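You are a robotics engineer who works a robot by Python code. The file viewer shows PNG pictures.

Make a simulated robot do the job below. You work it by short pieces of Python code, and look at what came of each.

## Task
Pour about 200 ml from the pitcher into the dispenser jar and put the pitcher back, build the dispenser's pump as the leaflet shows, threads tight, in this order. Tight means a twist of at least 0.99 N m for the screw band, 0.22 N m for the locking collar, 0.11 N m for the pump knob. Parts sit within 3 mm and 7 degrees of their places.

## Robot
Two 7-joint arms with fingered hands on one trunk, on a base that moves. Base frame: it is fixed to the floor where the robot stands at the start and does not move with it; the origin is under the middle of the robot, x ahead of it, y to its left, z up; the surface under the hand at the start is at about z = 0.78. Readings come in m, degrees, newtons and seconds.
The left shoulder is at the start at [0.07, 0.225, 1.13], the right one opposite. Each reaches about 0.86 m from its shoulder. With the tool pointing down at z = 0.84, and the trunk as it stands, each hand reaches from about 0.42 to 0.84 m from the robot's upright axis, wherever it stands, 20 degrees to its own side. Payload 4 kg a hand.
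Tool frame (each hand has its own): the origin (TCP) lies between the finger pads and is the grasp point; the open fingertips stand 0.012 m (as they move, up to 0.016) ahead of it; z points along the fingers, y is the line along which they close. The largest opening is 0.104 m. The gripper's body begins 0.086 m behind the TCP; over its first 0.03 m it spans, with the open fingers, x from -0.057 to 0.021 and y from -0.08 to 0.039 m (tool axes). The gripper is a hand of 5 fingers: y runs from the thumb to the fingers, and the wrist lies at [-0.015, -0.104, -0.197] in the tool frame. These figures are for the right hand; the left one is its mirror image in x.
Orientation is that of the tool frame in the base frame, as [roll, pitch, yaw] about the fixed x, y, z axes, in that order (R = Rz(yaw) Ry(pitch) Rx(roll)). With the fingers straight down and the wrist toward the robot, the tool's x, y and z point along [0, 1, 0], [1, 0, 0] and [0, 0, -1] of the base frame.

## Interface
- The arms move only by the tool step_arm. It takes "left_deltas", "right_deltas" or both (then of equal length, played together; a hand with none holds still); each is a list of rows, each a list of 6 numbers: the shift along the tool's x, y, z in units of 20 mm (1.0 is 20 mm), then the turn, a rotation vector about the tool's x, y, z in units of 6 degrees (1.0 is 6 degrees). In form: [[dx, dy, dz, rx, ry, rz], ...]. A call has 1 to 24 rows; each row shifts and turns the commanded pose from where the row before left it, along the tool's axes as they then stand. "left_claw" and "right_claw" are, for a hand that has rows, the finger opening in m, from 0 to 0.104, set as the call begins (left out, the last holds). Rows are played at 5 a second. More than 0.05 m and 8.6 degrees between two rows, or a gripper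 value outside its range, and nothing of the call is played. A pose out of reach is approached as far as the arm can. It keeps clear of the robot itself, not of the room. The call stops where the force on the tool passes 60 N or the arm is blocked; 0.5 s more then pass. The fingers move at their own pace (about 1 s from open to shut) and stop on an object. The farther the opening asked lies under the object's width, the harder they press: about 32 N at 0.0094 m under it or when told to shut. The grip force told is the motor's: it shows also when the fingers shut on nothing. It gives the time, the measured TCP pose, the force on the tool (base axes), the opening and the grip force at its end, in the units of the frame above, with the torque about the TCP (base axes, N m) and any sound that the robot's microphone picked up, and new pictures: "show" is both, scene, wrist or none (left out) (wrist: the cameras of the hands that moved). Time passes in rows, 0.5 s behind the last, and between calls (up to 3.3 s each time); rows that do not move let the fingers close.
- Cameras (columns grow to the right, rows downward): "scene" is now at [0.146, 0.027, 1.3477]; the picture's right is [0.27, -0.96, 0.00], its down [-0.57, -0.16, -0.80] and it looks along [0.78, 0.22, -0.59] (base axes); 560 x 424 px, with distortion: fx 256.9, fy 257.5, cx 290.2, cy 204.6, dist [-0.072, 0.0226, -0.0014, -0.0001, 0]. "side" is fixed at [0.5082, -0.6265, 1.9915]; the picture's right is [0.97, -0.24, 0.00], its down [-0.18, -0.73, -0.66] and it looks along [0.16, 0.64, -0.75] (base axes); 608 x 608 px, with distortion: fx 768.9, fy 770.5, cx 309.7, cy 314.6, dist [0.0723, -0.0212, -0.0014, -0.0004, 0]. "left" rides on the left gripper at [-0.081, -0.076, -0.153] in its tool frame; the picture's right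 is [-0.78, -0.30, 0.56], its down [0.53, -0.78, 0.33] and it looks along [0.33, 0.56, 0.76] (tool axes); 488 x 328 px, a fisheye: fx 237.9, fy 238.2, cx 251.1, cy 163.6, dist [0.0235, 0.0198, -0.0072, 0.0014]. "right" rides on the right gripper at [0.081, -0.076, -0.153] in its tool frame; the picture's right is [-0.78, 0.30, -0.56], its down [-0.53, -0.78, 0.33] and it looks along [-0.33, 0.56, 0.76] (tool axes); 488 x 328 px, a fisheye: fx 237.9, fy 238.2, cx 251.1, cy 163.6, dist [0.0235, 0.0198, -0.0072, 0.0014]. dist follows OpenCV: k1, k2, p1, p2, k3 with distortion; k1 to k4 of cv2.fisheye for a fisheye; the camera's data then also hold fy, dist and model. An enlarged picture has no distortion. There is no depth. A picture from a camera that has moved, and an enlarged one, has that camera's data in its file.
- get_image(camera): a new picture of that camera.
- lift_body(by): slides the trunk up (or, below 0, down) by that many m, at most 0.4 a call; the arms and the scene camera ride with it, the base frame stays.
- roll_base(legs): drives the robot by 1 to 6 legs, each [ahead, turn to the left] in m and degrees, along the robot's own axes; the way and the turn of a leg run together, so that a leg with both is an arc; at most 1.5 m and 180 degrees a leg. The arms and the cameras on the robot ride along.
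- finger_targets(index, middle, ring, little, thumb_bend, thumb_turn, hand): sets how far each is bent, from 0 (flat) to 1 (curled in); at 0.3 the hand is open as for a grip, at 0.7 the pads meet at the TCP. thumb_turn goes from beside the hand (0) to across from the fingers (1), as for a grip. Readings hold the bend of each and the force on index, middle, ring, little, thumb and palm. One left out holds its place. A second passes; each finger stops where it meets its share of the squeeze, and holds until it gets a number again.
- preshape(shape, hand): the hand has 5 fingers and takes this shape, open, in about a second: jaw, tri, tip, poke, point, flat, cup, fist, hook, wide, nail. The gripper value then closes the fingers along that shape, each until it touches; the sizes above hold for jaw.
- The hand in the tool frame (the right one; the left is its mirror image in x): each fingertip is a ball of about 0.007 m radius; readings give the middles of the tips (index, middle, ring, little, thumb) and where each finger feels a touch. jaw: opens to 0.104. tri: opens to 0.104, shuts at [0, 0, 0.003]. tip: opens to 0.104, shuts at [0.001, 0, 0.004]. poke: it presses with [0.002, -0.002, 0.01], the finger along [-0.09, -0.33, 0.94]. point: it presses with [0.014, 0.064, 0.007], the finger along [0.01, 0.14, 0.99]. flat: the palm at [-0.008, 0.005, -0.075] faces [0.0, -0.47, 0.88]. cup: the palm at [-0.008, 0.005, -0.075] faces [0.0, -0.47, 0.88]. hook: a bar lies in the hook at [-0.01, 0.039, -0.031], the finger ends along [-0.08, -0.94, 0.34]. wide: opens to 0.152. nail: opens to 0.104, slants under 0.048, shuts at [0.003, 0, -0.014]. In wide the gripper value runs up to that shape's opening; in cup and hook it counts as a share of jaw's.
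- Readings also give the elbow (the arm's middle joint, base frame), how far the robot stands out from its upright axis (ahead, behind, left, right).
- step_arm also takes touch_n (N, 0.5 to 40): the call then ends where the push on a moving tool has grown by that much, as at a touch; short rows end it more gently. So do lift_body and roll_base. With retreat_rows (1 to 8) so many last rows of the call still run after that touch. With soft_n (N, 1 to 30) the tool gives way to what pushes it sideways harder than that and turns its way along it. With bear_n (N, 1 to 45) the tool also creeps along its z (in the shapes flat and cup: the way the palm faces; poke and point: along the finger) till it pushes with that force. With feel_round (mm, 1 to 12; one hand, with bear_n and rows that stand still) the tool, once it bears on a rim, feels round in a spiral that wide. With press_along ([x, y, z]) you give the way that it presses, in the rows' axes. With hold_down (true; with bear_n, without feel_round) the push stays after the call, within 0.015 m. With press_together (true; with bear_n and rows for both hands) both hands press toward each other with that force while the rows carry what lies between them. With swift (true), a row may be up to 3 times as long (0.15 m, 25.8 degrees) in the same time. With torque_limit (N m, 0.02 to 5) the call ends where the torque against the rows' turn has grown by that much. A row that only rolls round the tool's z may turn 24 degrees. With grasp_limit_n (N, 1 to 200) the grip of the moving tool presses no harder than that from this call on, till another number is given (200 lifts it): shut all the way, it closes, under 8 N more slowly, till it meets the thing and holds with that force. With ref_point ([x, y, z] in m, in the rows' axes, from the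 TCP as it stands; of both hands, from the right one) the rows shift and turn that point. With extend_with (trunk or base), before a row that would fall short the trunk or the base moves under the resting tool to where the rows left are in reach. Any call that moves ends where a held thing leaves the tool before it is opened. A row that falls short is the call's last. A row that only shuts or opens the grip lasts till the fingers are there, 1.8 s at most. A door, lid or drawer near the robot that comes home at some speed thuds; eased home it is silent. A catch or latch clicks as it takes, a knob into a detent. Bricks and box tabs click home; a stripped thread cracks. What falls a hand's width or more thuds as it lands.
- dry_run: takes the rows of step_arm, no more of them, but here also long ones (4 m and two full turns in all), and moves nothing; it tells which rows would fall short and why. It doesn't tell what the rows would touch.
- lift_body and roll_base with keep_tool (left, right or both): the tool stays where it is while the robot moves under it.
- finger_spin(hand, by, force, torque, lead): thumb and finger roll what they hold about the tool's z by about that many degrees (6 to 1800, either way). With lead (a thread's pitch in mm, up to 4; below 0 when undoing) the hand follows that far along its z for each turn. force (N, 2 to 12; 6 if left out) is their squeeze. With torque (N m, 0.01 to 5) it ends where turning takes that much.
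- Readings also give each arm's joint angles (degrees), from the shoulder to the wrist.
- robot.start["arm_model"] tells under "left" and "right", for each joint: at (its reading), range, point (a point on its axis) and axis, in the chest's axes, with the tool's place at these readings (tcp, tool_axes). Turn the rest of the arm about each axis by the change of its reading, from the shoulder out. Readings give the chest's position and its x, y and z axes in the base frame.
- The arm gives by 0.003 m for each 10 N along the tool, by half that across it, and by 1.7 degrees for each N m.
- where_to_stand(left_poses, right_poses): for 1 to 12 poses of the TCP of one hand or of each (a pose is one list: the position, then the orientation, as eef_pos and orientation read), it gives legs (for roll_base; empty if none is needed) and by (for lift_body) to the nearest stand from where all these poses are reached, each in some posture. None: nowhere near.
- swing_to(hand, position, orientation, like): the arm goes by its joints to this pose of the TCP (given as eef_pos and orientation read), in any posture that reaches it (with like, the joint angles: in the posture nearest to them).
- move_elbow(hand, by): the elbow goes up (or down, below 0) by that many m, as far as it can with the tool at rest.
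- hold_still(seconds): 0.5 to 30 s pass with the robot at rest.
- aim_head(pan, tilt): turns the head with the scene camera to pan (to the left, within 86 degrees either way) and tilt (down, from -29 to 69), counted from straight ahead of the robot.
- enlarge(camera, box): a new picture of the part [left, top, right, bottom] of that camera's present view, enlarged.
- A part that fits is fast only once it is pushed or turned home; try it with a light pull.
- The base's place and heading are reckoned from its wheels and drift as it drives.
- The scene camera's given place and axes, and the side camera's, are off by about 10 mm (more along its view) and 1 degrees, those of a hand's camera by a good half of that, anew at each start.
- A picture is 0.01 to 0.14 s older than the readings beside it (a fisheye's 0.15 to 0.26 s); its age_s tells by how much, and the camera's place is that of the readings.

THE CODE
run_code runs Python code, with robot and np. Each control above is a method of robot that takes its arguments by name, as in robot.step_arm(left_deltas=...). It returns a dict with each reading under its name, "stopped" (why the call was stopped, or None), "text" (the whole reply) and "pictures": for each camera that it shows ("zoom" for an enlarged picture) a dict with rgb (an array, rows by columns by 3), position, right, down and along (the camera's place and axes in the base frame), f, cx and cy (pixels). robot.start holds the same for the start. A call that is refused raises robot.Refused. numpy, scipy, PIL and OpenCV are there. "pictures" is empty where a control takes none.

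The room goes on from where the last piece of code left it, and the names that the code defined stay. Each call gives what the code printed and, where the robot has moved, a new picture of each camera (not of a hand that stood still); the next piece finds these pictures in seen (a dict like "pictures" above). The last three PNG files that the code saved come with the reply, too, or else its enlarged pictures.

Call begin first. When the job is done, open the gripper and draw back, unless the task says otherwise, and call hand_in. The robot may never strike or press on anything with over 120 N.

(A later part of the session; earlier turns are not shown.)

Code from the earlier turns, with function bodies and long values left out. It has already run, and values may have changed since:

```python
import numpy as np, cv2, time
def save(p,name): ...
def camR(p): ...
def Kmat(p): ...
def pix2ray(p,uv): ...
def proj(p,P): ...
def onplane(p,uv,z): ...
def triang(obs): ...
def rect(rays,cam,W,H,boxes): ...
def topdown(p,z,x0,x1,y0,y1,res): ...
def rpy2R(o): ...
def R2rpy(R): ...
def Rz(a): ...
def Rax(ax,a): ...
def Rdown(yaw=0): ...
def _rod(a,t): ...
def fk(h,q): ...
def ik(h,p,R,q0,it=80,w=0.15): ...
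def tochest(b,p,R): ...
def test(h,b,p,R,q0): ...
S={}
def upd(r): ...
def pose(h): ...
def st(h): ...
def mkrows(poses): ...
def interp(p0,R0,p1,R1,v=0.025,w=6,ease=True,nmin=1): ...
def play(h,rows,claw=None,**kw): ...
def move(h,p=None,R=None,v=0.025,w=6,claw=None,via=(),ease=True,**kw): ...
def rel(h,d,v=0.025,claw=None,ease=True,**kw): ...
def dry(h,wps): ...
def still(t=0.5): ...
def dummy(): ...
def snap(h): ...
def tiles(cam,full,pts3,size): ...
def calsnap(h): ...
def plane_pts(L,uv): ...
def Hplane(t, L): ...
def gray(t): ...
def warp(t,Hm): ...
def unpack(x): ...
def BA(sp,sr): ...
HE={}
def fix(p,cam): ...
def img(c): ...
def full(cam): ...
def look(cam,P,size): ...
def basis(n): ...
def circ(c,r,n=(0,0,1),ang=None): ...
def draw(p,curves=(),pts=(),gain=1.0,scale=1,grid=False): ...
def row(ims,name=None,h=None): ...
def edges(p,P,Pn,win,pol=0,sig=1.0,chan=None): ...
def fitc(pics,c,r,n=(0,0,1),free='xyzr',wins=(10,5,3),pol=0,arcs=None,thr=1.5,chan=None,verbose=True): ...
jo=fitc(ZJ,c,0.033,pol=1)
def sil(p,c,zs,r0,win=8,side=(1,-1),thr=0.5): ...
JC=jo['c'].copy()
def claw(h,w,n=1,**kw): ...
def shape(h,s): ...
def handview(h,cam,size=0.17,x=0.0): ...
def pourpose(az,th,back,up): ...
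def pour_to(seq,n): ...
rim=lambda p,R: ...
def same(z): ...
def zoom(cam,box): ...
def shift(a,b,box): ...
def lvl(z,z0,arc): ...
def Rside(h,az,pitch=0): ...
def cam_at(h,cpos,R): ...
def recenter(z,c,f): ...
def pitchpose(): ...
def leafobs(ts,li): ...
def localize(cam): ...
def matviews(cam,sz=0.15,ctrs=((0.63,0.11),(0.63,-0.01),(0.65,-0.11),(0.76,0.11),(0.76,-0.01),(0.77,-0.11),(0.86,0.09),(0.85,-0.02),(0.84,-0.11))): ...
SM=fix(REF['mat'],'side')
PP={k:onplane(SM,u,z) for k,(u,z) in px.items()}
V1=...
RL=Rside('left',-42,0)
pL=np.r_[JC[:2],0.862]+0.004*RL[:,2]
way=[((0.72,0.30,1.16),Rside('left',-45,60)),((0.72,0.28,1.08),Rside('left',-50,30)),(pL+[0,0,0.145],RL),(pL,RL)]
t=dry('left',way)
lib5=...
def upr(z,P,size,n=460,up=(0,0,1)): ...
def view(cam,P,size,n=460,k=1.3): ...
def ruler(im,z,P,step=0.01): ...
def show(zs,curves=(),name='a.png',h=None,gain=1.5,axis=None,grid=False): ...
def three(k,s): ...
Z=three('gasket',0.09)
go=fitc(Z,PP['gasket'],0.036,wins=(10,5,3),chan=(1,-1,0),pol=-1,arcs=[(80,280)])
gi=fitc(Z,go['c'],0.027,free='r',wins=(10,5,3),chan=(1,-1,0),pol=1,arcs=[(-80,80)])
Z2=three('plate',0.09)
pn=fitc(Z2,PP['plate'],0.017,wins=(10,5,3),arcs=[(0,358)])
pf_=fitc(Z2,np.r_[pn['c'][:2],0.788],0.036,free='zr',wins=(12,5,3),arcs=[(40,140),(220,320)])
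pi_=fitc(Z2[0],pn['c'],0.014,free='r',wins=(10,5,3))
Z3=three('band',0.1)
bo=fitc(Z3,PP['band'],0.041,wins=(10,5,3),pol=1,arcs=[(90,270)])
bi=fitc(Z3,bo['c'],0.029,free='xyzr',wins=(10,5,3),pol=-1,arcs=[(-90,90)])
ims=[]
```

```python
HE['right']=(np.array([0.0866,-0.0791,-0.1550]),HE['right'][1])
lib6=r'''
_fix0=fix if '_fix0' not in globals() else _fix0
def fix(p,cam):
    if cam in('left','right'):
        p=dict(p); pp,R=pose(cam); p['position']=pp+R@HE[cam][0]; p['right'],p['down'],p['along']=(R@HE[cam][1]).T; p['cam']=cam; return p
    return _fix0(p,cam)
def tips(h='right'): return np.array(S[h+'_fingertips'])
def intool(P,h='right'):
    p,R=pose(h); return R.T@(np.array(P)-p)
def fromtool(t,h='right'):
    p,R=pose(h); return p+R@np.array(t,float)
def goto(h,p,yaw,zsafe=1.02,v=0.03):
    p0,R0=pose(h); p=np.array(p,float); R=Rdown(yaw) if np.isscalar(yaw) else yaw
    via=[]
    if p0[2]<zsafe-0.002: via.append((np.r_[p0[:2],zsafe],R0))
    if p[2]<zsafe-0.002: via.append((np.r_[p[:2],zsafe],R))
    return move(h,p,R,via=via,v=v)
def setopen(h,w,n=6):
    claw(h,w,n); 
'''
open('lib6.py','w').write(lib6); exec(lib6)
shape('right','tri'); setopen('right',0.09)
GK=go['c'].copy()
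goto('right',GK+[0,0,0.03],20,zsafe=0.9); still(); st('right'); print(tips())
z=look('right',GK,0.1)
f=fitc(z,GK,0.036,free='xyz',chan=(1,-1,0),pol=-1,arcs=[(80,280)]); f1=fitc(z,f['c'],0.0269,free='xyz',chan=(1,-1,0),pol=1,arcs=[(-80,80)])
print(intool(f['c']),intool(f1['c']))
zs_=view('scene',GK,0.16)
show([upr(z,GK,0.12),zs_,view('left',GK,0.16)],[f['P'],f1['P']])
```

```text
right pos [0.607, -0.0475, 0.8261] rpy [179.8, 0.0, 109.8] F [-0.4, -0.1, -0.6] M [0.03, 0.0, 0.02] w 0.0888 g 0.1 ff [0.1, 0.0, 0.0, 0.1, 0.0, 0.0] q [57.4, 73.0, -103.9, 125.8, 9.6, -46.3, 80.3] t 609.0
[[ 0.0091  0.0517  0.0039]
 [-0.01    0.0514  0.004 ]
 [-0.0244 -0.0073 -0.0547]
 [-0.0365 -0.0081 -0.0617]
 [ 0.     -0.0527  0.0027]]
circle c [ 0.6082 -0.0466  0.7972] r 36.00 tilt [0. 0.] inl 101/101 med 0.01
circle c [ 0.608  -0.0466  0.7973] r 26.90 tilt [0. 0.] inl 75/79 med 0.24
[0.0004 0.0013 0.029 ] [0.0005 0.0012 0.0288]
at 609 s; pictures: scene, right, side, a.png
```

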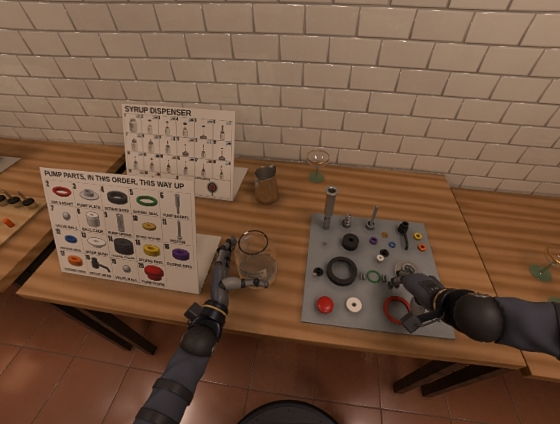

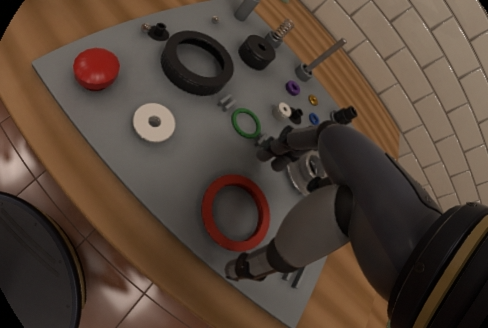

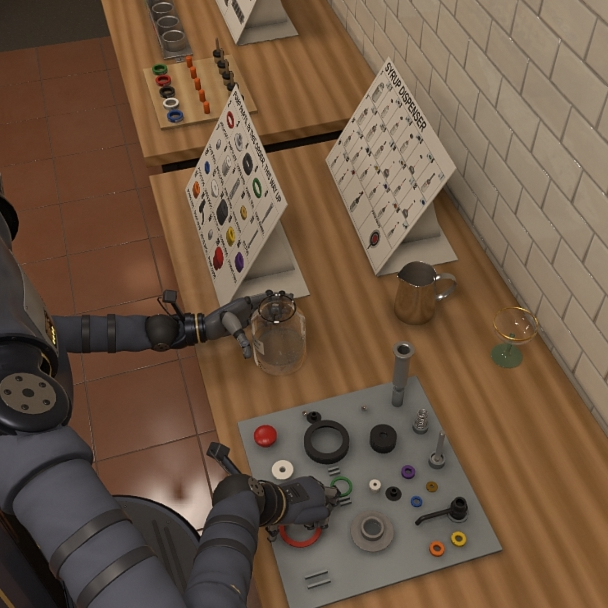

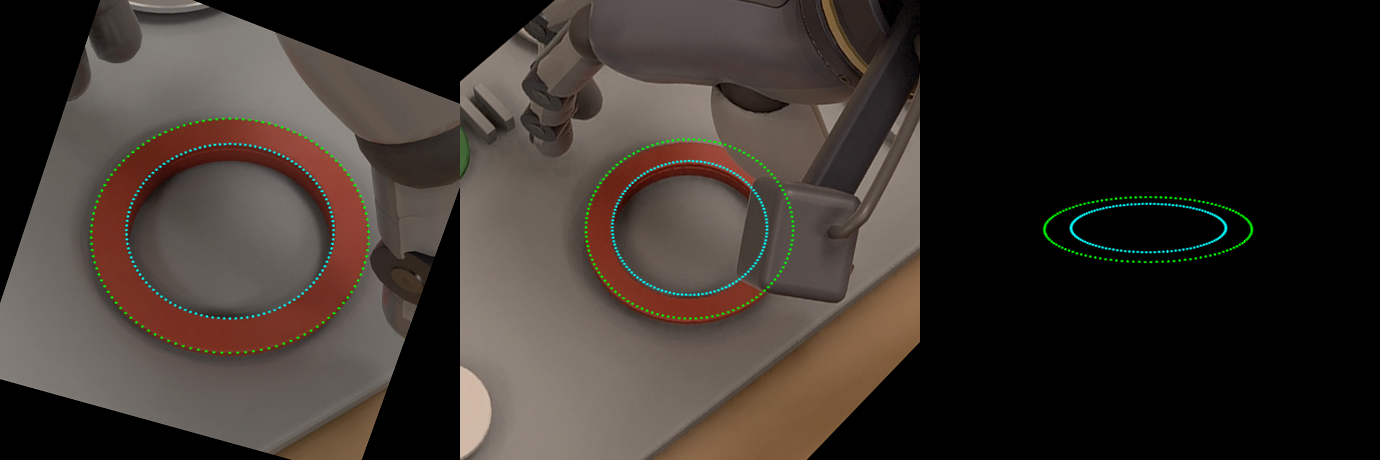

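```python
def trel(h,t,**kw):
    p,R=pose(h); return rel(h,R@np.array(t,float),**kw)
d=intool(f['c']); trel('right',[d[0],d[1],0.018],v=0.006)
r=rel('right',[0,0,-0.012],v=0.001,ease=False,touch_n=2); st('right'); print(still(1)['right_mean force'],tips()[[0,1,4]])
z=look('right',GK,0.1); f=fitc(z,f['c'],0.036,free='xyz',chan=(1,-1,0),pol=-1,arcs=[(0,358)]); print(intool(f['c']))
show([upr(z,GK,0.12),view('scene',GK,0.14)],[f['P']])
```

```text
STOPPED: stopped in row 12 (right hand): the force on the tool changed by as much as was asked; the commanded pose now lies on the row's line, as far along as the tool got
right pos [0.6076, -0.0462, 0.7993] rpy [179.7, 0.0, 109.8] F [-1.0, -0.5, 1.8] M [-0.02, -0.12, -0.02] w 0.0895 g 0.0 ff [0.0, 1.9, 0.0, 0.1, 0.1, 0.0] q [55.8, 70.0, -105.8, 121.6, 4.8, -44.9, 84.5] t 613.6
[-0.2, -0.22, 1.66] [[ 0.0091  0.0517  0.0039]
 [-0.0091  0.0529  0.0031]
 [ 0.     -0.0527  0.0027]]
circle c [ 0.6066 -0.0456  0.799 ] r 36.00 tilt [0. 0.] inl 118/125 med 0.32
[ 0.0006 -0.002   0.0017]
at 615 s; pictures: scene, right, side, a.png
```

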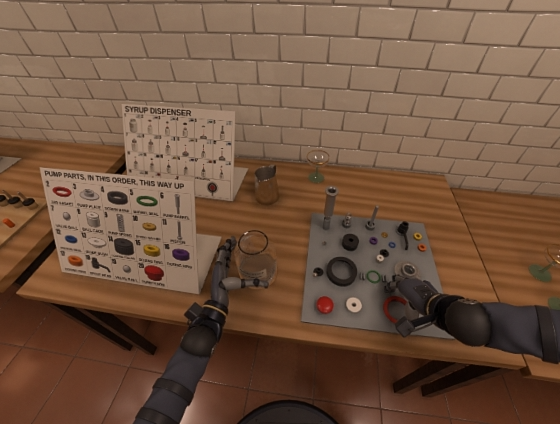

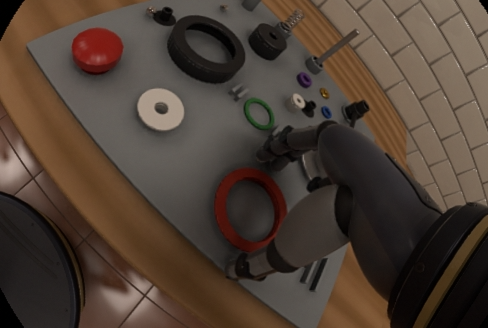

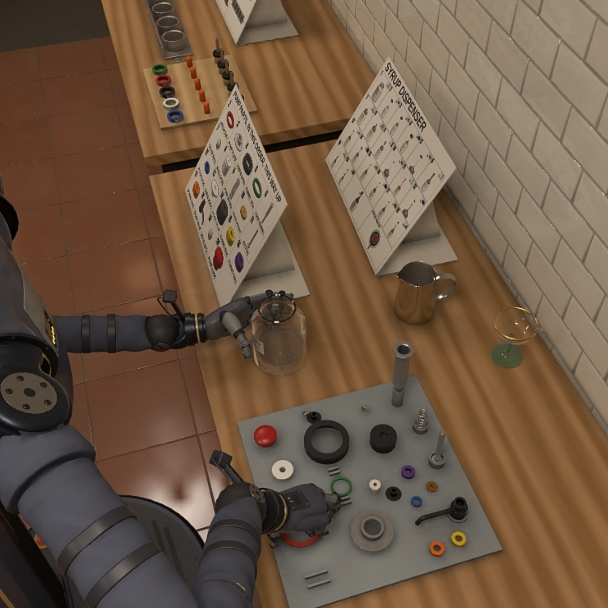

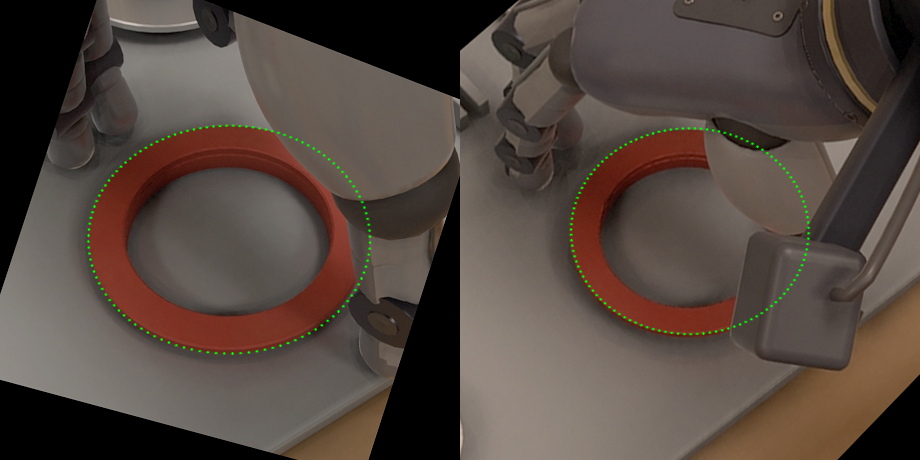

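```python
ZM=0.7885
rel('right',[0,0,0.0014]); claw('right',0.0,8,grasp_limit_n=5); st('right'); print(tips()[[0,1,4]],S['right_touch'])
rel('right',[0,0,0.04],v=0.006); still(); st('right')
z=look('right',fromtool([0,0,0.003]),0.1); c0=fromtool([0,0,0.003])
f=fitc(z,c0,0.036,free='xyzab',chan=(1,-1,0),pol=-1,arcs=[(85,275)]); f1=fitc(z,f['c'],0.0269,n=f['n'],free='xyzab',chan=(1,-1,0),pol=1,arcs=[(-80,80)]); print(intool(f['c']),intool(f1['c']))
show([upr(z,c0,0.12),view('scene',c0,0.14)],[f['P'],f1['P']])
```

```text
right pos [0.6079, -0.0469, 0.8014] rpy [179.8, 0.0, 109.8] F [-0.4, 0.4, -0.5] M [0.02, -0.03, 0.0] w 0.0644 g 4.9 ff [2.7, 2.1, 0.0, 0.1, 4.7, 0.0] q [56.0, 70.1, -105.8, 121.8, 5.3, -44.9, 84.1] t 617.7
[[ 0.0091  0.0378  0.0046]
 [-0.0088  0.037   0.004 ]
 [-0.0004 -0.0445  0.0035]] [[0.0087, 0.0315, 0.0035], [-0.007, 0.0314, 0.0039], None, None, [0.0006, -0.039, 0.0047]]
right pos [0.6085, -0.0457, 0.8406] rpy [179.8, 0.0, 109.8] F [-0.1, 0.6, -0.6] M [0.02, -0.01, -0.04] w 0.0654 g 5.1 ff [2.8, 2.1, 0.0, 0.0, 4.6, 0.0] q [59.9, 74.0, -104.2, 127.6, 12.2, -47.4, 78.7] t 620.3
circle c [ 0.6067 -0.0466  0.8357] r 36.00 tilt [-1.3  1.6] inl 51/54 med 0.04
circle c [ 0.6057 -0.0464  0.8361] r 26.90 tilt [-0.5  0.2] inl 75/79 med 0.02
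[-0.0002 -0.002   0.0049] [ 0.0003 -0.0029  0.0044]
at 620 s; pictures: scene, right, side, a.png
```

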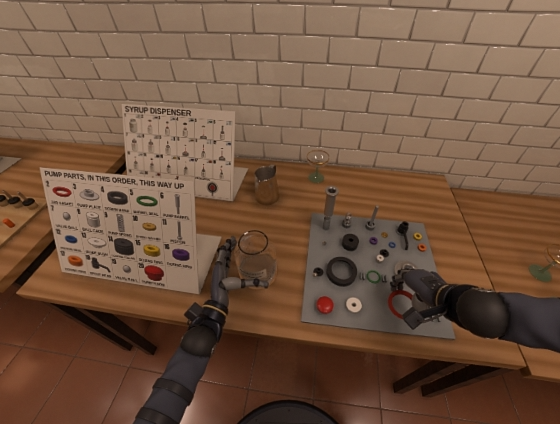

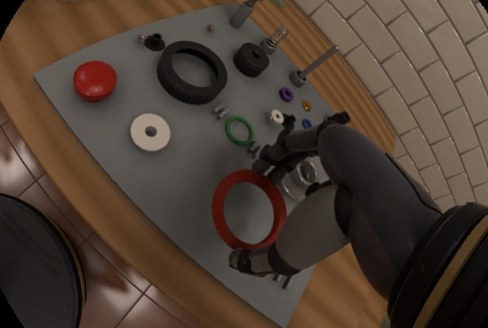

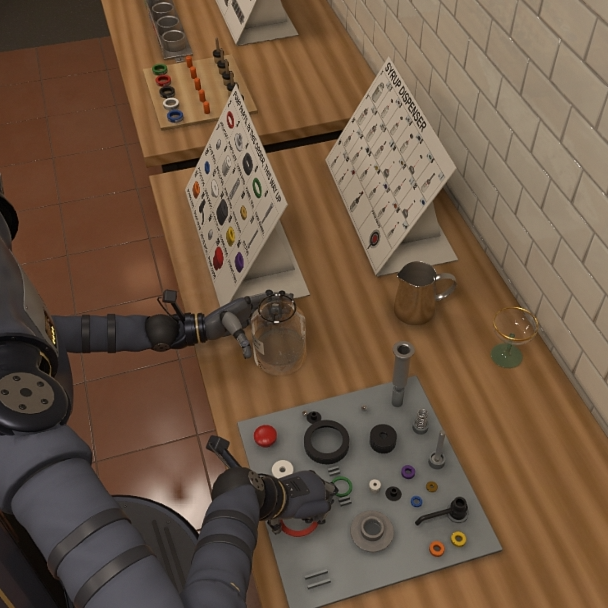

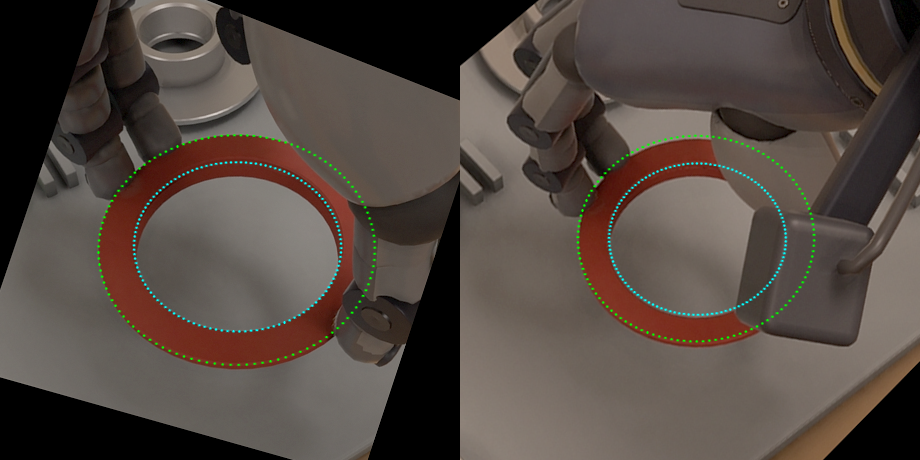

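```python
YJ=55; RJ=Rdown(YJ); tG=np.array([0.0003,-0.003,0.004])
goto('right',JC+[0,0,0.018]-RJ@tG,YJ,zsafe=1.0); still(); st('right'); st('left')
zr=view('right',JC+[0,0,0.008],0.11,560); zl=view('left',JC+[0,0,0.008],0.11,560)
c0=fromtool(tG)
f1=fitc(zr,c0,0.0269,free='xyz',chan=(1,-1,0),pol=1,arcs=[(-80,80)]); print(intool(f1['c']))
show([zr,zl],[f1['P'],circ(f1['c'],0.036),circ(JC,0.036)],axis=JC)
```

```text
right pos [0.6507, 0.3282, 0.9471] rpy [-179.9, 0.2, 145.2] F [-0.2, -0.2, 0.3] M [0.0, 0.0, -0.01] w 0.0637 g 5.1 ff [2.6, 2.1, 0.0, 0.1, 4.0, 0.0] q [78.2, 15.8, -94.7, 97.5, 51.1, -56.2, 47.2] t 627.1
left pos [0.6429, 0.3336, 0.8616] rpy [80.3, 89.9, 38.4] F [-0.5, 0.0, 0.2] M [-0.01, 0.0, -0.02] w 0.1444 g 0.0 ff [0.0, 0.1, 0.0, 0.0, 0.1, 0.1] q [-14.9, 6.3, -12.5, 94.4, -6.2, 11.8, 98.6] t 627.1
circle c [0.6486 0.3259 0.9429] r 26.90 tilt [0. 0.] inl 75/77 med 0.23
[ 0.0004 -0.003   0.0042]
at 627 s; pictures: scene, right, side, a.png
```

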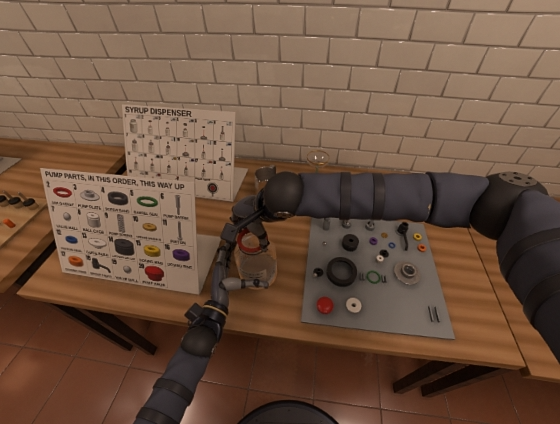

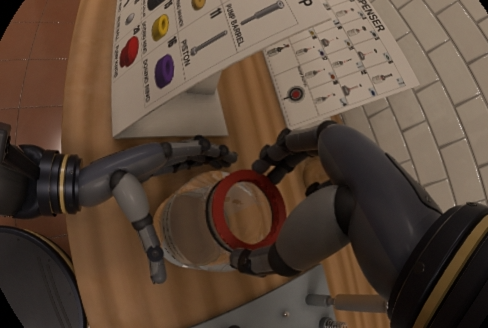

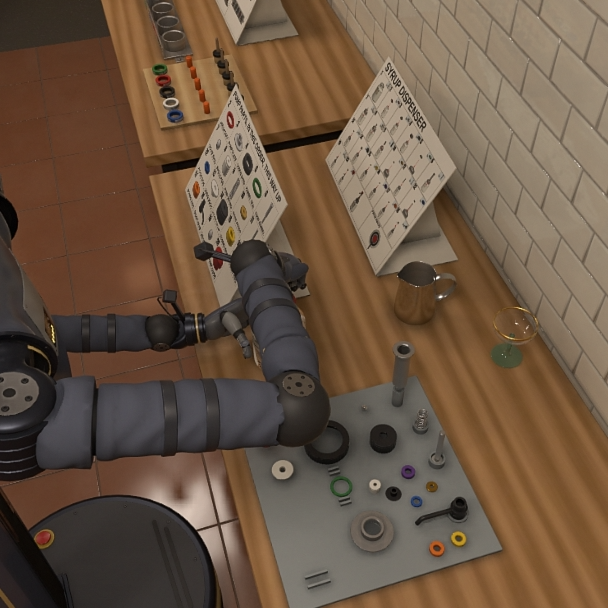

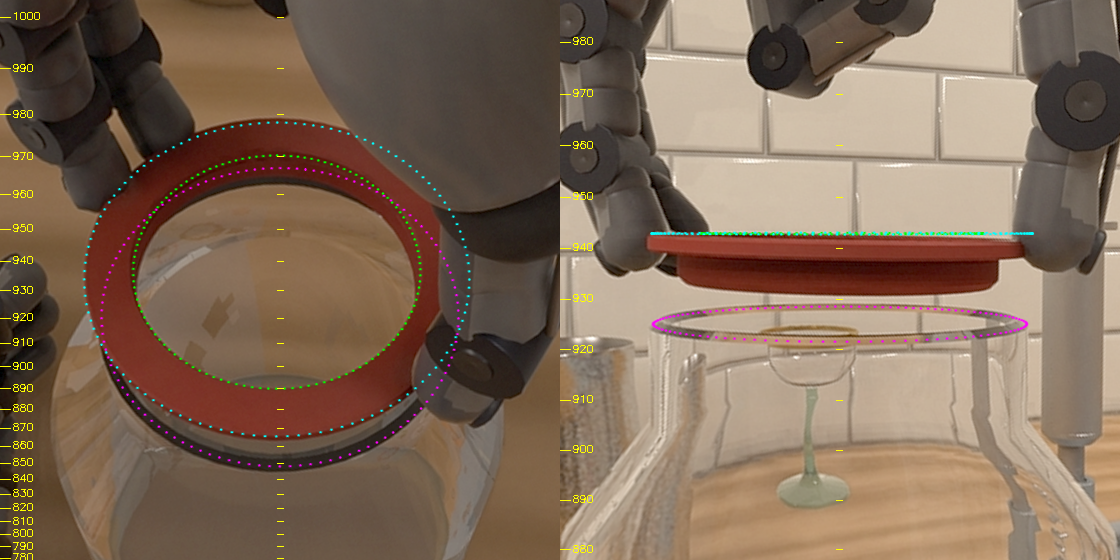

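```python
j1=fitc(zr,JC,0.0359,free='xyz',pol=1,arcs=[(-60,50)],wins=(6,3)); 
j2=fitc(zr,JC,0.0359,free='xy',pol=1,arcs=[(-60,50)],wins=(6,3))
j3=fitc(zl,JC,0.0359,free='xyz',pol=1,arcs=[(80,280)],wins=(6,3)); print(zl['right'],zr['right'])
print((proj(zl,JC)-[279.5,0]), (838-560-279.5)/5.1)
```

```text
circle c [0.6496 0.326  0.9263] r 35.90 tilt [0. 0.] inl 56/56 med 0.12
circle c [0.6499 0.326  0.9258] r 35.90 tilt [0. 0.] inl 56/56 med 0.12
circle c [0.6591 0.3234 0.926 ] r 35.90 tilt [0. 0.] inl 101/101 med 0.22
[-0.2883 -0.9575  0.    ] [ 0.1053 -0.9944  0.    ]
[[ -0.     320.0952]] -0.29411764705882354
at 627 s; pictures: none, as the robot has not moved
```

```python
rel('right',[0.001,0.0001,-0.006],v=0.003)
r=rel('right',[0,0,-0.011],v=0.0007,ease=False,touch_n=2); st('right'); print(still(1.5)['right_mean force'])
zr=view('right',JC+[0,0,0.003],0.11,460); zl=view('left',JC+[0,0,0.003],0.11,560)
show([zr,zl],axis=JC)
```

```text
STOPPED: stopped in row 5 (right hand): the held thing left the tool; the commanded pose is now the measured one
right pos [0.6529, 0.328, 0.9314] rpy [-179.9, 0.2, 145.2] F [0.2, 0.6, 0.3] M [0.05, -0.01, -0.02] w 0.0 g 4.8 ff [0.0, 0.0, 0.0, 0.0, 0.0, 0.1] q [76.5, 15.6, -95.2, 96.4, 49.5, -55.0, 47.1] t 632.0
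[0.07, -0.31, -0.01]
at 634 s; pictures: scene, right, side, a.png
```

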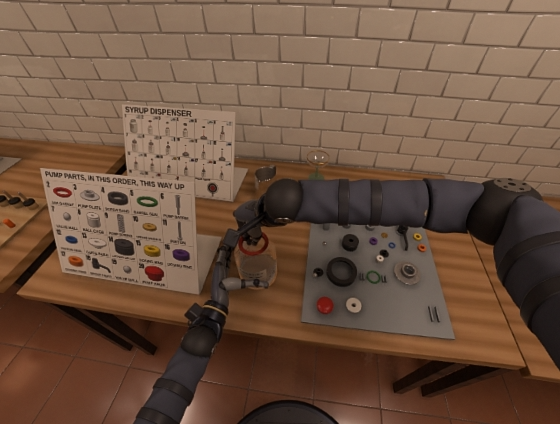

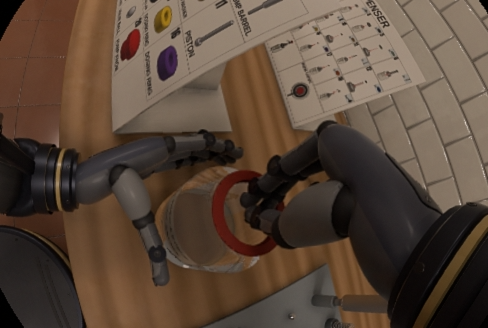

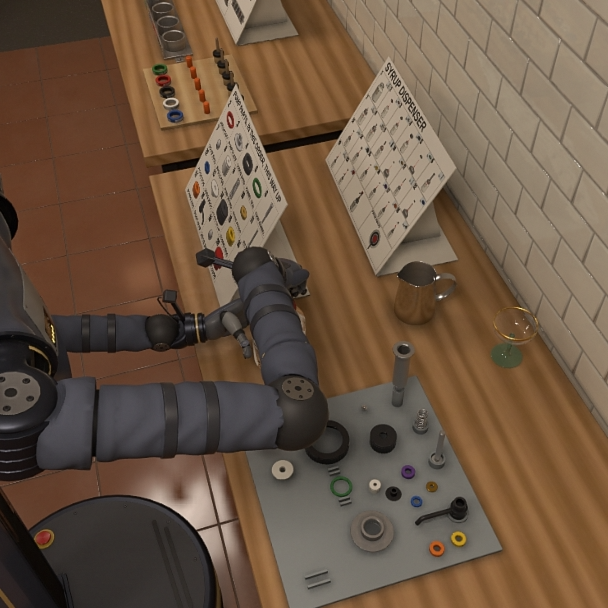

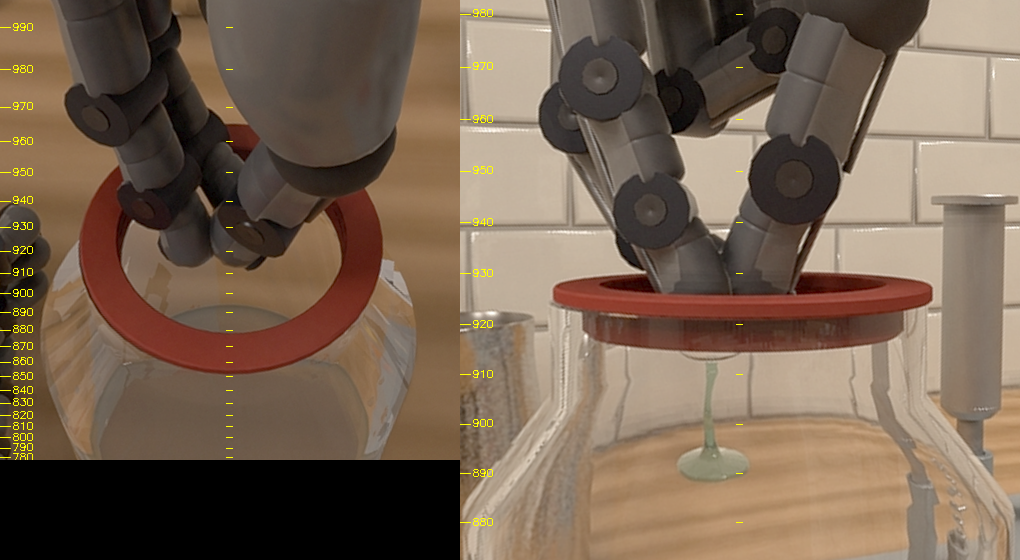

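```python
rel('right',[0,0,0.04],v=0.008); setopen('right',0.056)
PL=np.array([0.7255,-0.0825,0.808])
goto('right',PL+[0,0,0.035],0,zsafe=0.99); still(); st('right'); print(tips()[[0,1,4]])
zr=view('right',PL-[0,0,0.008],0.1,560); zc=view('scene',PL-[0,0,0.008],0.1,560); zl=view('left',JC,0.1,460)
show([zr,zc,zl],grid=True)
```

```text
right pos [0.7248, -0.081, 0.8415] rpy [179.9, 0.0, 90.0] F [0.7, -0.1, -1.1] M [-0.02, 0.02, 0.01] w 0.0564 g 0.1 ff [0.0, 0.0, 0.0, 0.1, 0.0, 0.0] q [62.0, 65.7, -95.8, 109.1, 25.9, -52.0, 81.8] t 643.4
[[ 0.0093  0.0353  0.0033]
 [-0.0079  0.0346  0.004 ]
 [ 0.0003 -0.0362  0.0031]]
at 643 s; pictures: scene, right, side, a.png
```

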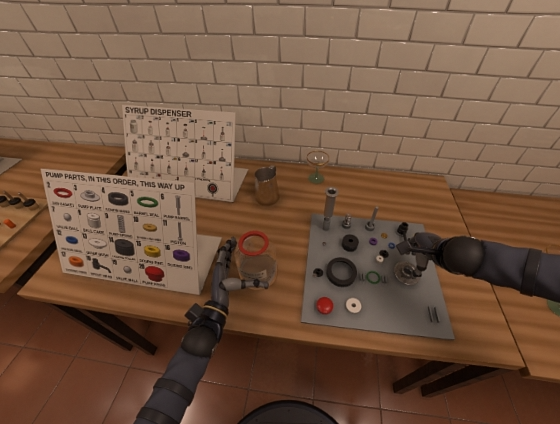

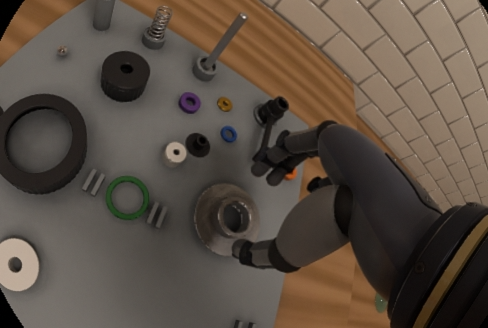

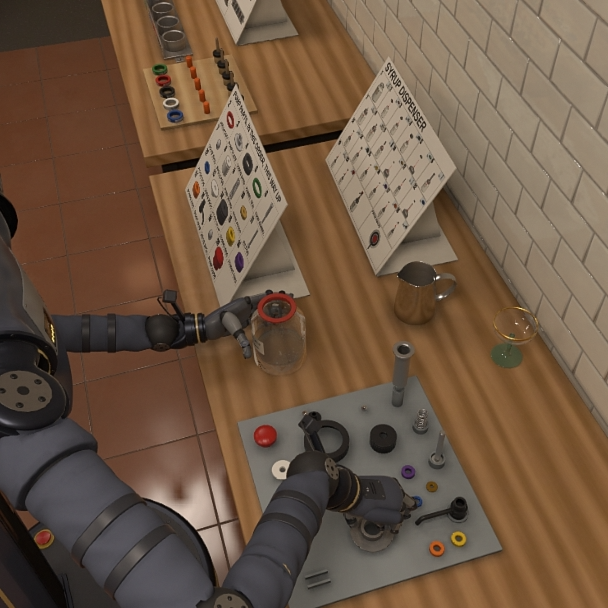

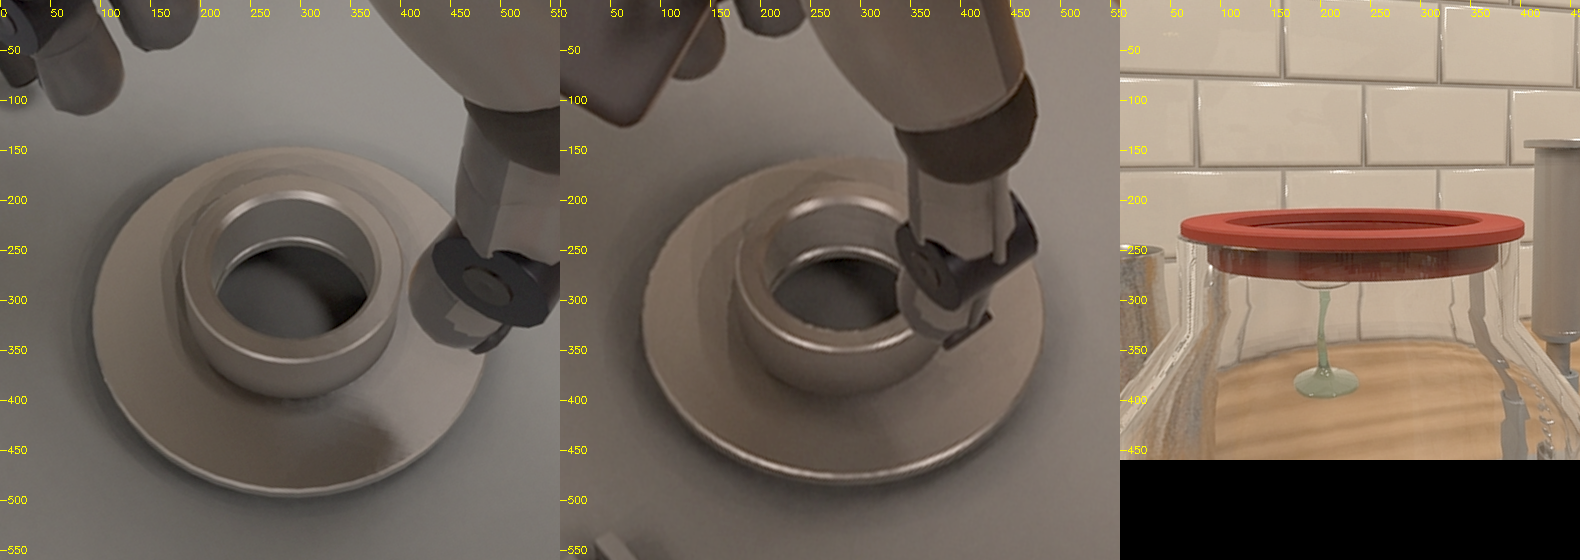

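```python
c0=onplane(zr,(296,314),0.797)
pf_=fitc(zr,c0,0.036,free='xyz',arcs=[(60,100),(150,300)],wins=(10,5,3))
pf2=fitc([zr,zc],pf_['c'],0.036,free='xyzr',arcs=[(60,100),(180,300)],wins=(6,3))
def axis_z(z,c,uv):
    d=pix2ray(z,uv)[0];o=z['position'];t=((np.array(c[:2])-o[:2])@d[:2])/(d[:2]@d[:2]);return o+t*d
c1=axis_z(zr,pf_['c'],(293,266));print(c1)
pn=fitc(zr,c1,0.019,free='zr',arcs=[(60,120),(240,300)],wins=(4,3)); pi_=fitc(zr,c1,0.0145,free='zr',arcs=[(-80,80)],wins=(5,3),pol=1)
show([zr,zc],[pf_['P'],pn['P'],pi_['P']],axis=c1)
```

```text
circle c [ 0.723  -0.0827  0.7935] r 36.00 tilt [0. 0.] inl 84/88 med 0.25
circle c [ 0.7219 -0.0814  0.7962] r 35.51 tilt [0. 0.] inl 97/131 med 0.52
[ 0.7227 -0.0829  0.8071]
circle c [ 0.7227 -0.0829  0.8062] r 19.12 tilt [0. 0.] inl 23/49 med 1.04
circle c [ 0.7227 -0.0829  0.8066] r 14.09 tilt [0. 0.] inl 62/77 med 0.55
at 643 s; pictures: a.png
```

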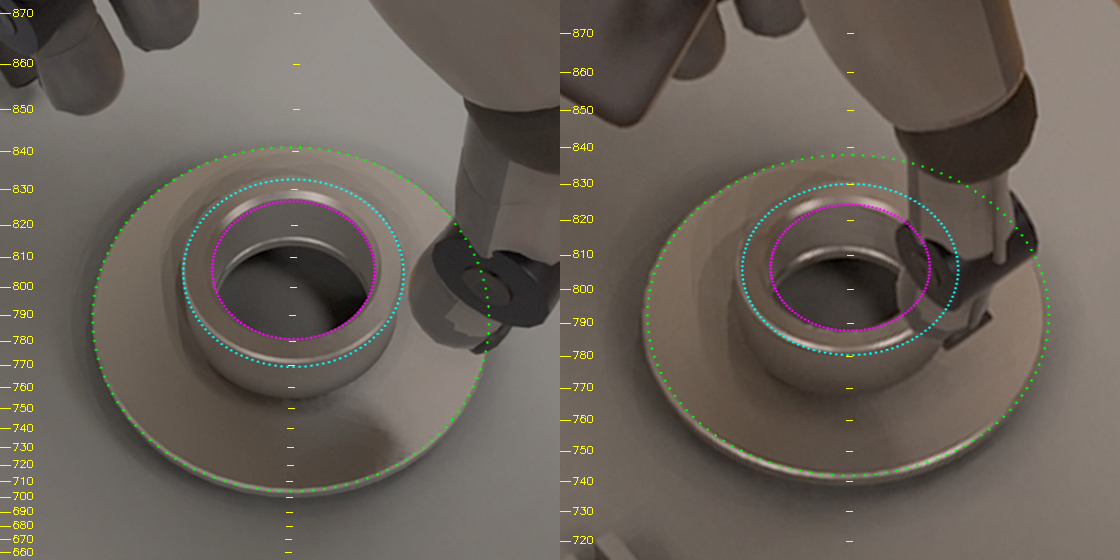

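```python
PL=np.array([0.7222,-0.0818,0.809]); d=intool(PL); trel('right',[d[0],d[1],0.027],v=0.006)
r=rel('right',[0,0,-0.012],v=0.001,ease=False,touch_n=2); st('right')
rel('right',[0,0,0.0012]); claw('right',0.028,8,grasp_limit_n=10); st('right'); print(tips()[[0,1,4]],S['right_touch'])
rel('right',[0,0,0.03],v=0.006); print(still(3)['right_mean force'])
tP=np.array([0,0,0.0115])
goto('right',JC+[0,0,0.02]-RJ@tP,YJ,zsafe=1.0); still(); st('right'); print(tips()[[0,1,4]])
zr=view('right',JC+[0,0,0.012],0.11,560); zl=view('left',JC+[0,0,0.012],0.11,560)
f=fitc(zr,fromtool(tP),0.0355,free='xyz',arcs=[(-100,60)],wins=(14,6,3)); print(intool(f['c']))
show([zr,zl],[f['P'],circ(JC+[0,0,0.003],0.036)],axis=JC)
```

```text
STOPPED: stopped in row 12 (right hand): the force on the tool changed by as much as was asked; the commanded pose now lies on the row's line, as far along as the tool got
right pos [0.7216, -0.0818, 0.8082] rpy [179.7, 0.0, 89.9] F [0.0, -0.1, 1.1] M [0.02, -0.08, -0.03] w 0.0564 g 0.1 ff [0.0, 1.7, 0.0, 0.0, 0.0, 0.0] q [59.5, 63.3, -98.2, 105.1, 21.0, -48.9, 86.1] t 648.0
right pos [0.7214, -0.0827, 0.8093] rpy [179.8, 0.0, 89.8] F [0.7, 0.1, 0.4] M [0.0, -0.05, -0.04] w 0.031 g 6.8 ff [3.7, 2.9, 0.0, 0.0, 6.2, 0.0] q [59.6, 63.5, -98.2, 105.3, 21.2, -48.9, 85.9] t 650.6
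[[ 0.0093  0.0229  0.0044]
 [-0.0073  0.0217  0.004 ]
 [ 0.0007 -0.0237  0.0034]] [[0.0081, 0.0179, 0.004], [-0.006, 0.0174, 0.004], None, None, [0.001, -0.0175, 0.0026]]
[0.06, 0.06, -1.41]
right pos [0.6506, 0.3247, 0.9591] rpy [179.7, -0.3, 145.3] F [-0.2, -0.2, -2.1] M [-0.03, 0.02, 0.01] w 0.0293 g 4.2 ff [3.5, 2.2, 0.0, 0.0, 5.5, 0.0] q [78.4, 16.8, -92.9, 99.0, 52.2, -57.3, 46.4] t 662.6
[[ 0.0101  0.0222  0.0036]
 [-0.0093  0.0214  0.0044]
 [ 0.0006 -0.0241  0.0035]]
circle c [0.6469 0.3247 0.9495] r 35.50 tilt [0. 0.] inl 40/49 med 0.37
[ 0.0029 -0.0022  0.0096]
at 663 s; pictures: scene, right, side, a.png
```

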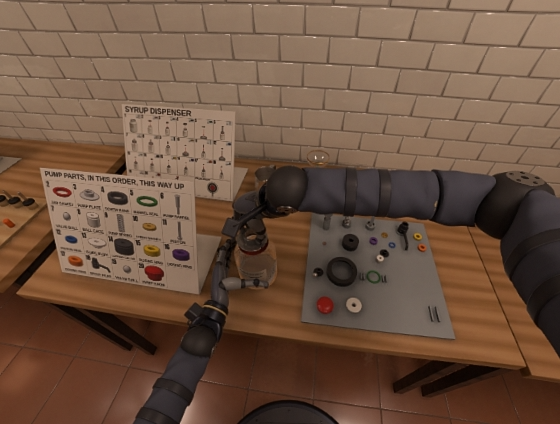

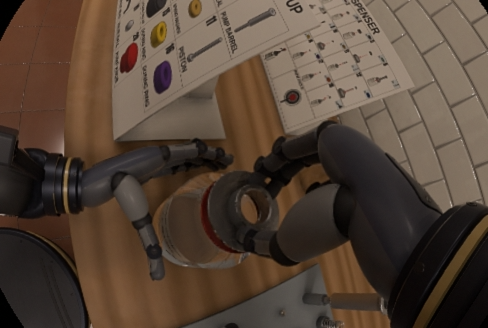

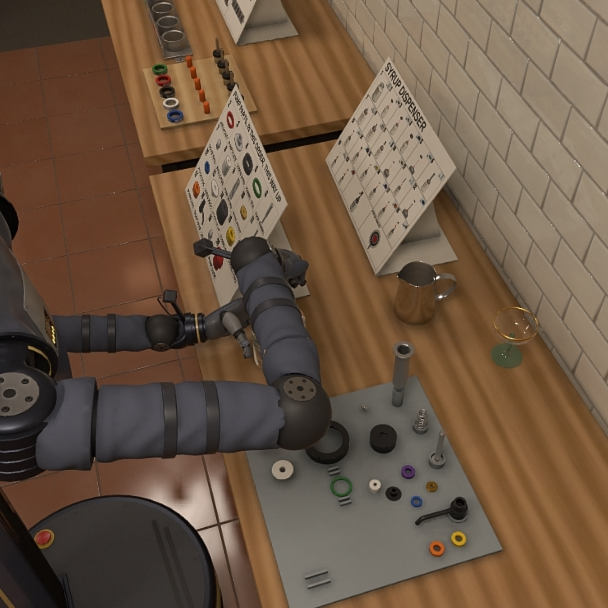

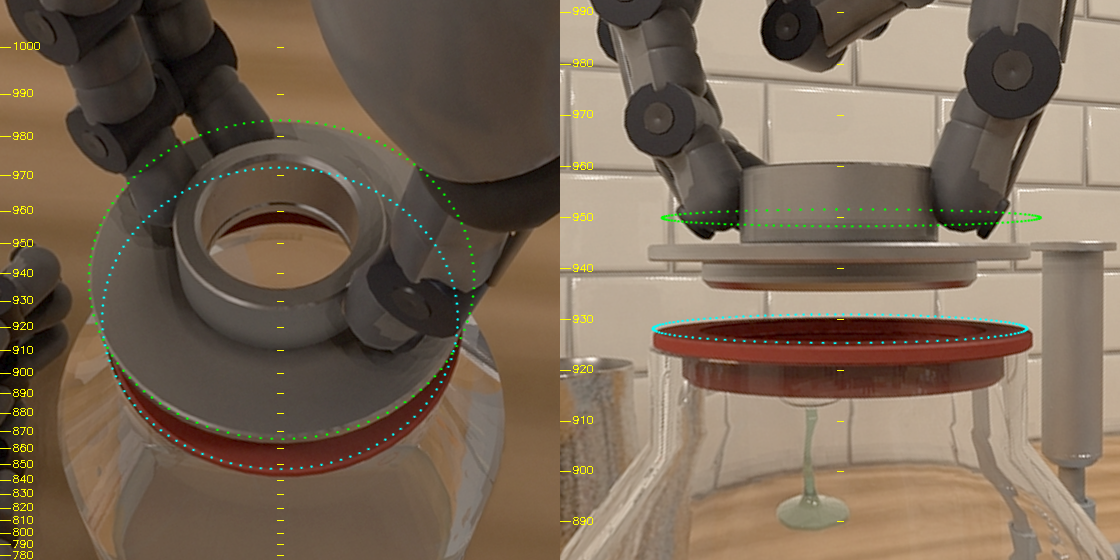

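```python
claw('right',0.020,4,grasp_limit_n=10); st('right')
lib7=r'''
def hedges(z,c,zz,r,win=8,hh=0.0006,pol=0,chan=None):
    """left/right silhouette of an upright round thing at height zz, seen from the side: lateral offset (mm, + to picture right) and radius"""
    zs=np.linspace(zz-hh,zz+hh,7); d=np.r_[np.array(c[:2])-z['position'][:2],0];D=np.linalg.norm(d);d/=D;l=np.array([d[1],-d[0],0]);an=[]
    for sg in (-1,1):
        u=sg*l*np.sqrt(1-(r/D)**2)-d*(r/D);P=np.c_[np.full(7,c[0]),np.full(7,c[1]),zs]+u*r
        q,n,e,ok=edges(z,P,P+u*0.001,win,pol,chan=chan); ry=pix2ray(z,q); an.append(np.median(np.arctan2(ry@l,ry@d)))
    off=np.tan((an[0]+an[1])/2)*D; rr=np.sin((an[1]-an[0])/2)*D
    return off,rr,l
def vedge(z,c,zz,r,win=6,pol=0,arc=(-30,30),chan=None):
    return fitc(z,np.r_[c[:2],zz],r,free='z',arcs=[arc],wins=(win,2),pol=pol,chan=chan,verbose=False)['c'][2]
'''
open('lib7.py','w').write(lib7); exec(lib7)
zr=view('right',JC+[0,0,0.012],0.11,560); zl=view('left',JC+[0,0,0.012],0.11,560)
a=hedges(zl,JC,0.9432,0.036);b=hedges(zl,JC,0.9255,0.036,chan=(1,-1,0),pol=-1);c=hedges(zl,JC,0.9395,0.026);print(a,b,c)
zp=vedge(zl,JC,0.9418,0.036,win=4); zg=vedge(zl,JC,0.925,0.036,chan=(1,-1,0)); print(zp,zg)
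f=fitc(zr,np.r_[JC[:2],zp],0.036,free='xy',arcs=[(-60,45)],wins=(8,3),chan=(1,-1,0),pol=1); g=fitc(zr,np.r_[JC[:2],zg],0.036,free='xy',arcs=[(-55,45)],wins=(8,3),chan=(1,-1,0),pol=-1)
print((g['c']-f['c'])*1000,(g['c']-f['c'])@a[2]*1000,(b[0]-a[0])*1000)
show([zr,zl],[f['P'],g['P']])
```

```text
right pos [0.6507, 0.3246, 0.9592] rpy [-179.9, 0.0, 145.3] F [-0.4, 0.3, -1.8] M [-0.02, 0.0, -0.02] w 0.0295 g 10.4 ff [5.7, 3.9, 0.1, 0.1, 9.6, 0.0] q [78.6, 16.6, -93.0, 98.8, 52.4, -57.7, 46.3] t 663.5
(np.float64(-0.0003288034588336815), np.float64(0.036413795414014974), array([-0.2886, -0.9574,  0.    ])) (np.float64(0.0006358957186690182), np.float64(0.03629928386324029), array([-0.2886, -0.9574,  0.    ])) (np.float64(-0.00023990355825480677), np.float64(0.02652209567857736), array([-0.2886, -0.9574,  0.    ]))
0.9416045662820878 0.9253285310780051
circle c [0.6505 0.3257 0.9416] r 36.00 tilt [0. 0.] inl 50/53 med 0.25
circle c [0.6509 0.3246 0.9253] r 36.00 tilt [0. 0.] inl 43/51 med 0.27
[  0.334   -1.0319 -16.276 ] 0.8915896287526429 0.9646991775026996
at 664 s; pictures: scene, side, a.png
```

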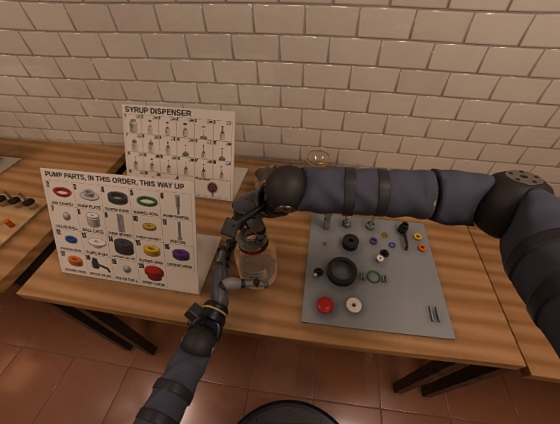

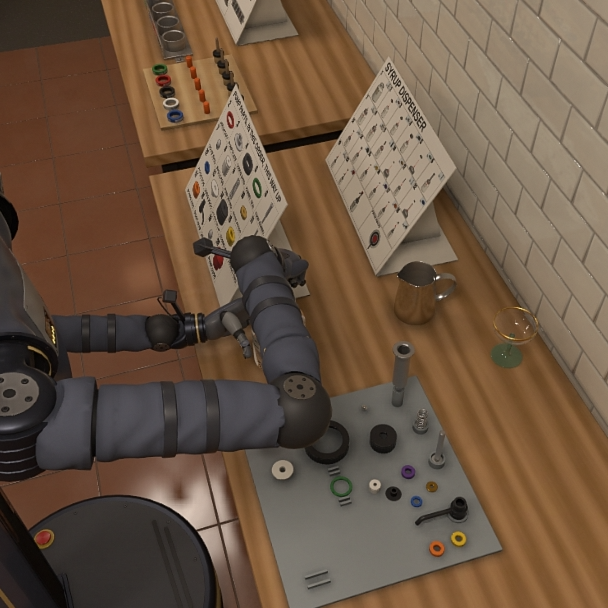

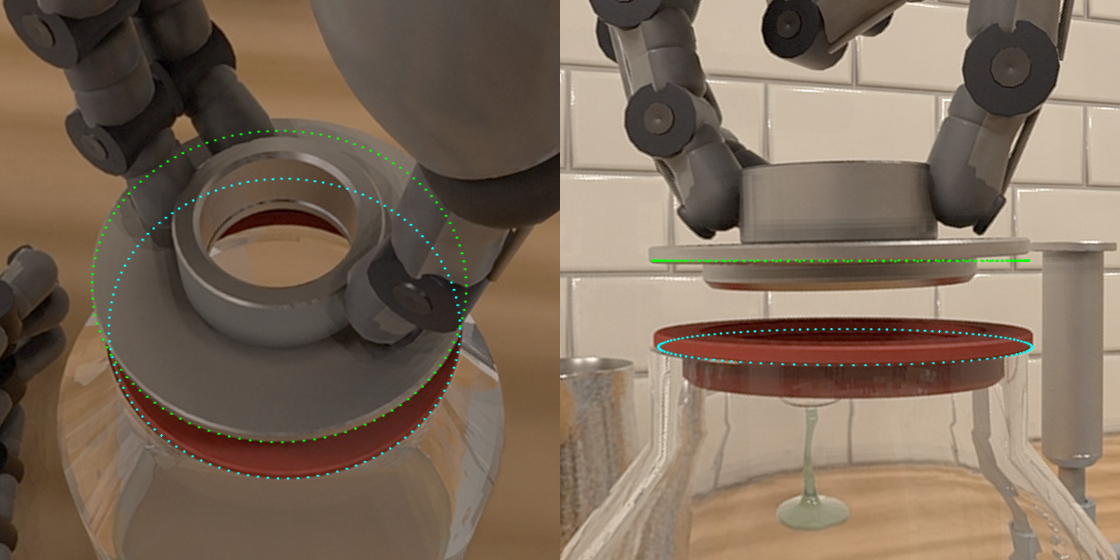

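```python
z0=pose('right')[0][2]
rel('right',[0.0003,-0.0009,-0.006],v=0.003)
r=rel('right',[0,0,-0.010],v=0.0007,ease=False,touch_n=3); st('right'); print(still(1.5)['right_mean force'], z0-pose('right')[0][2])
zl=view('left',JC+[0,0,0.003],0.11,500)
if r['stopped'] and z0-pose('right')[0][2]>0.012:
    claw('right',0.056,6); rel('right',[0,0,0.04],v=0.008); still()
show([zl,view('left',JC+[0,0,0.003],0.11,500),view('right',JC+[0,0,0.003],0.11,500)],axis=JC)
```

```text
STOPPED: stopped in row 13 (right hand): the force on the tool changed by as much as was asked; the commanded pose now lies on the row's line, as far along as the tool got
right pos [0.6517, 0.3241, 0.9448] rpy [-180.0, -0.1, 145.3] F [-0.5, -0.3, 1.0] M [0.07, -0.01, 0.0] w 0.0293 g 10.4 ff [6.2, 3.9, 0.0, 0.0, 9.9, 0.0] q [77.1, 16.4, -94.1, 97.7, 50.6, -56.0, 46.5] t 668.0
[0.21, 0.1, 0.4] 0.01430000000000009
at 674 s; pictures: scene, right, side, a.png
```

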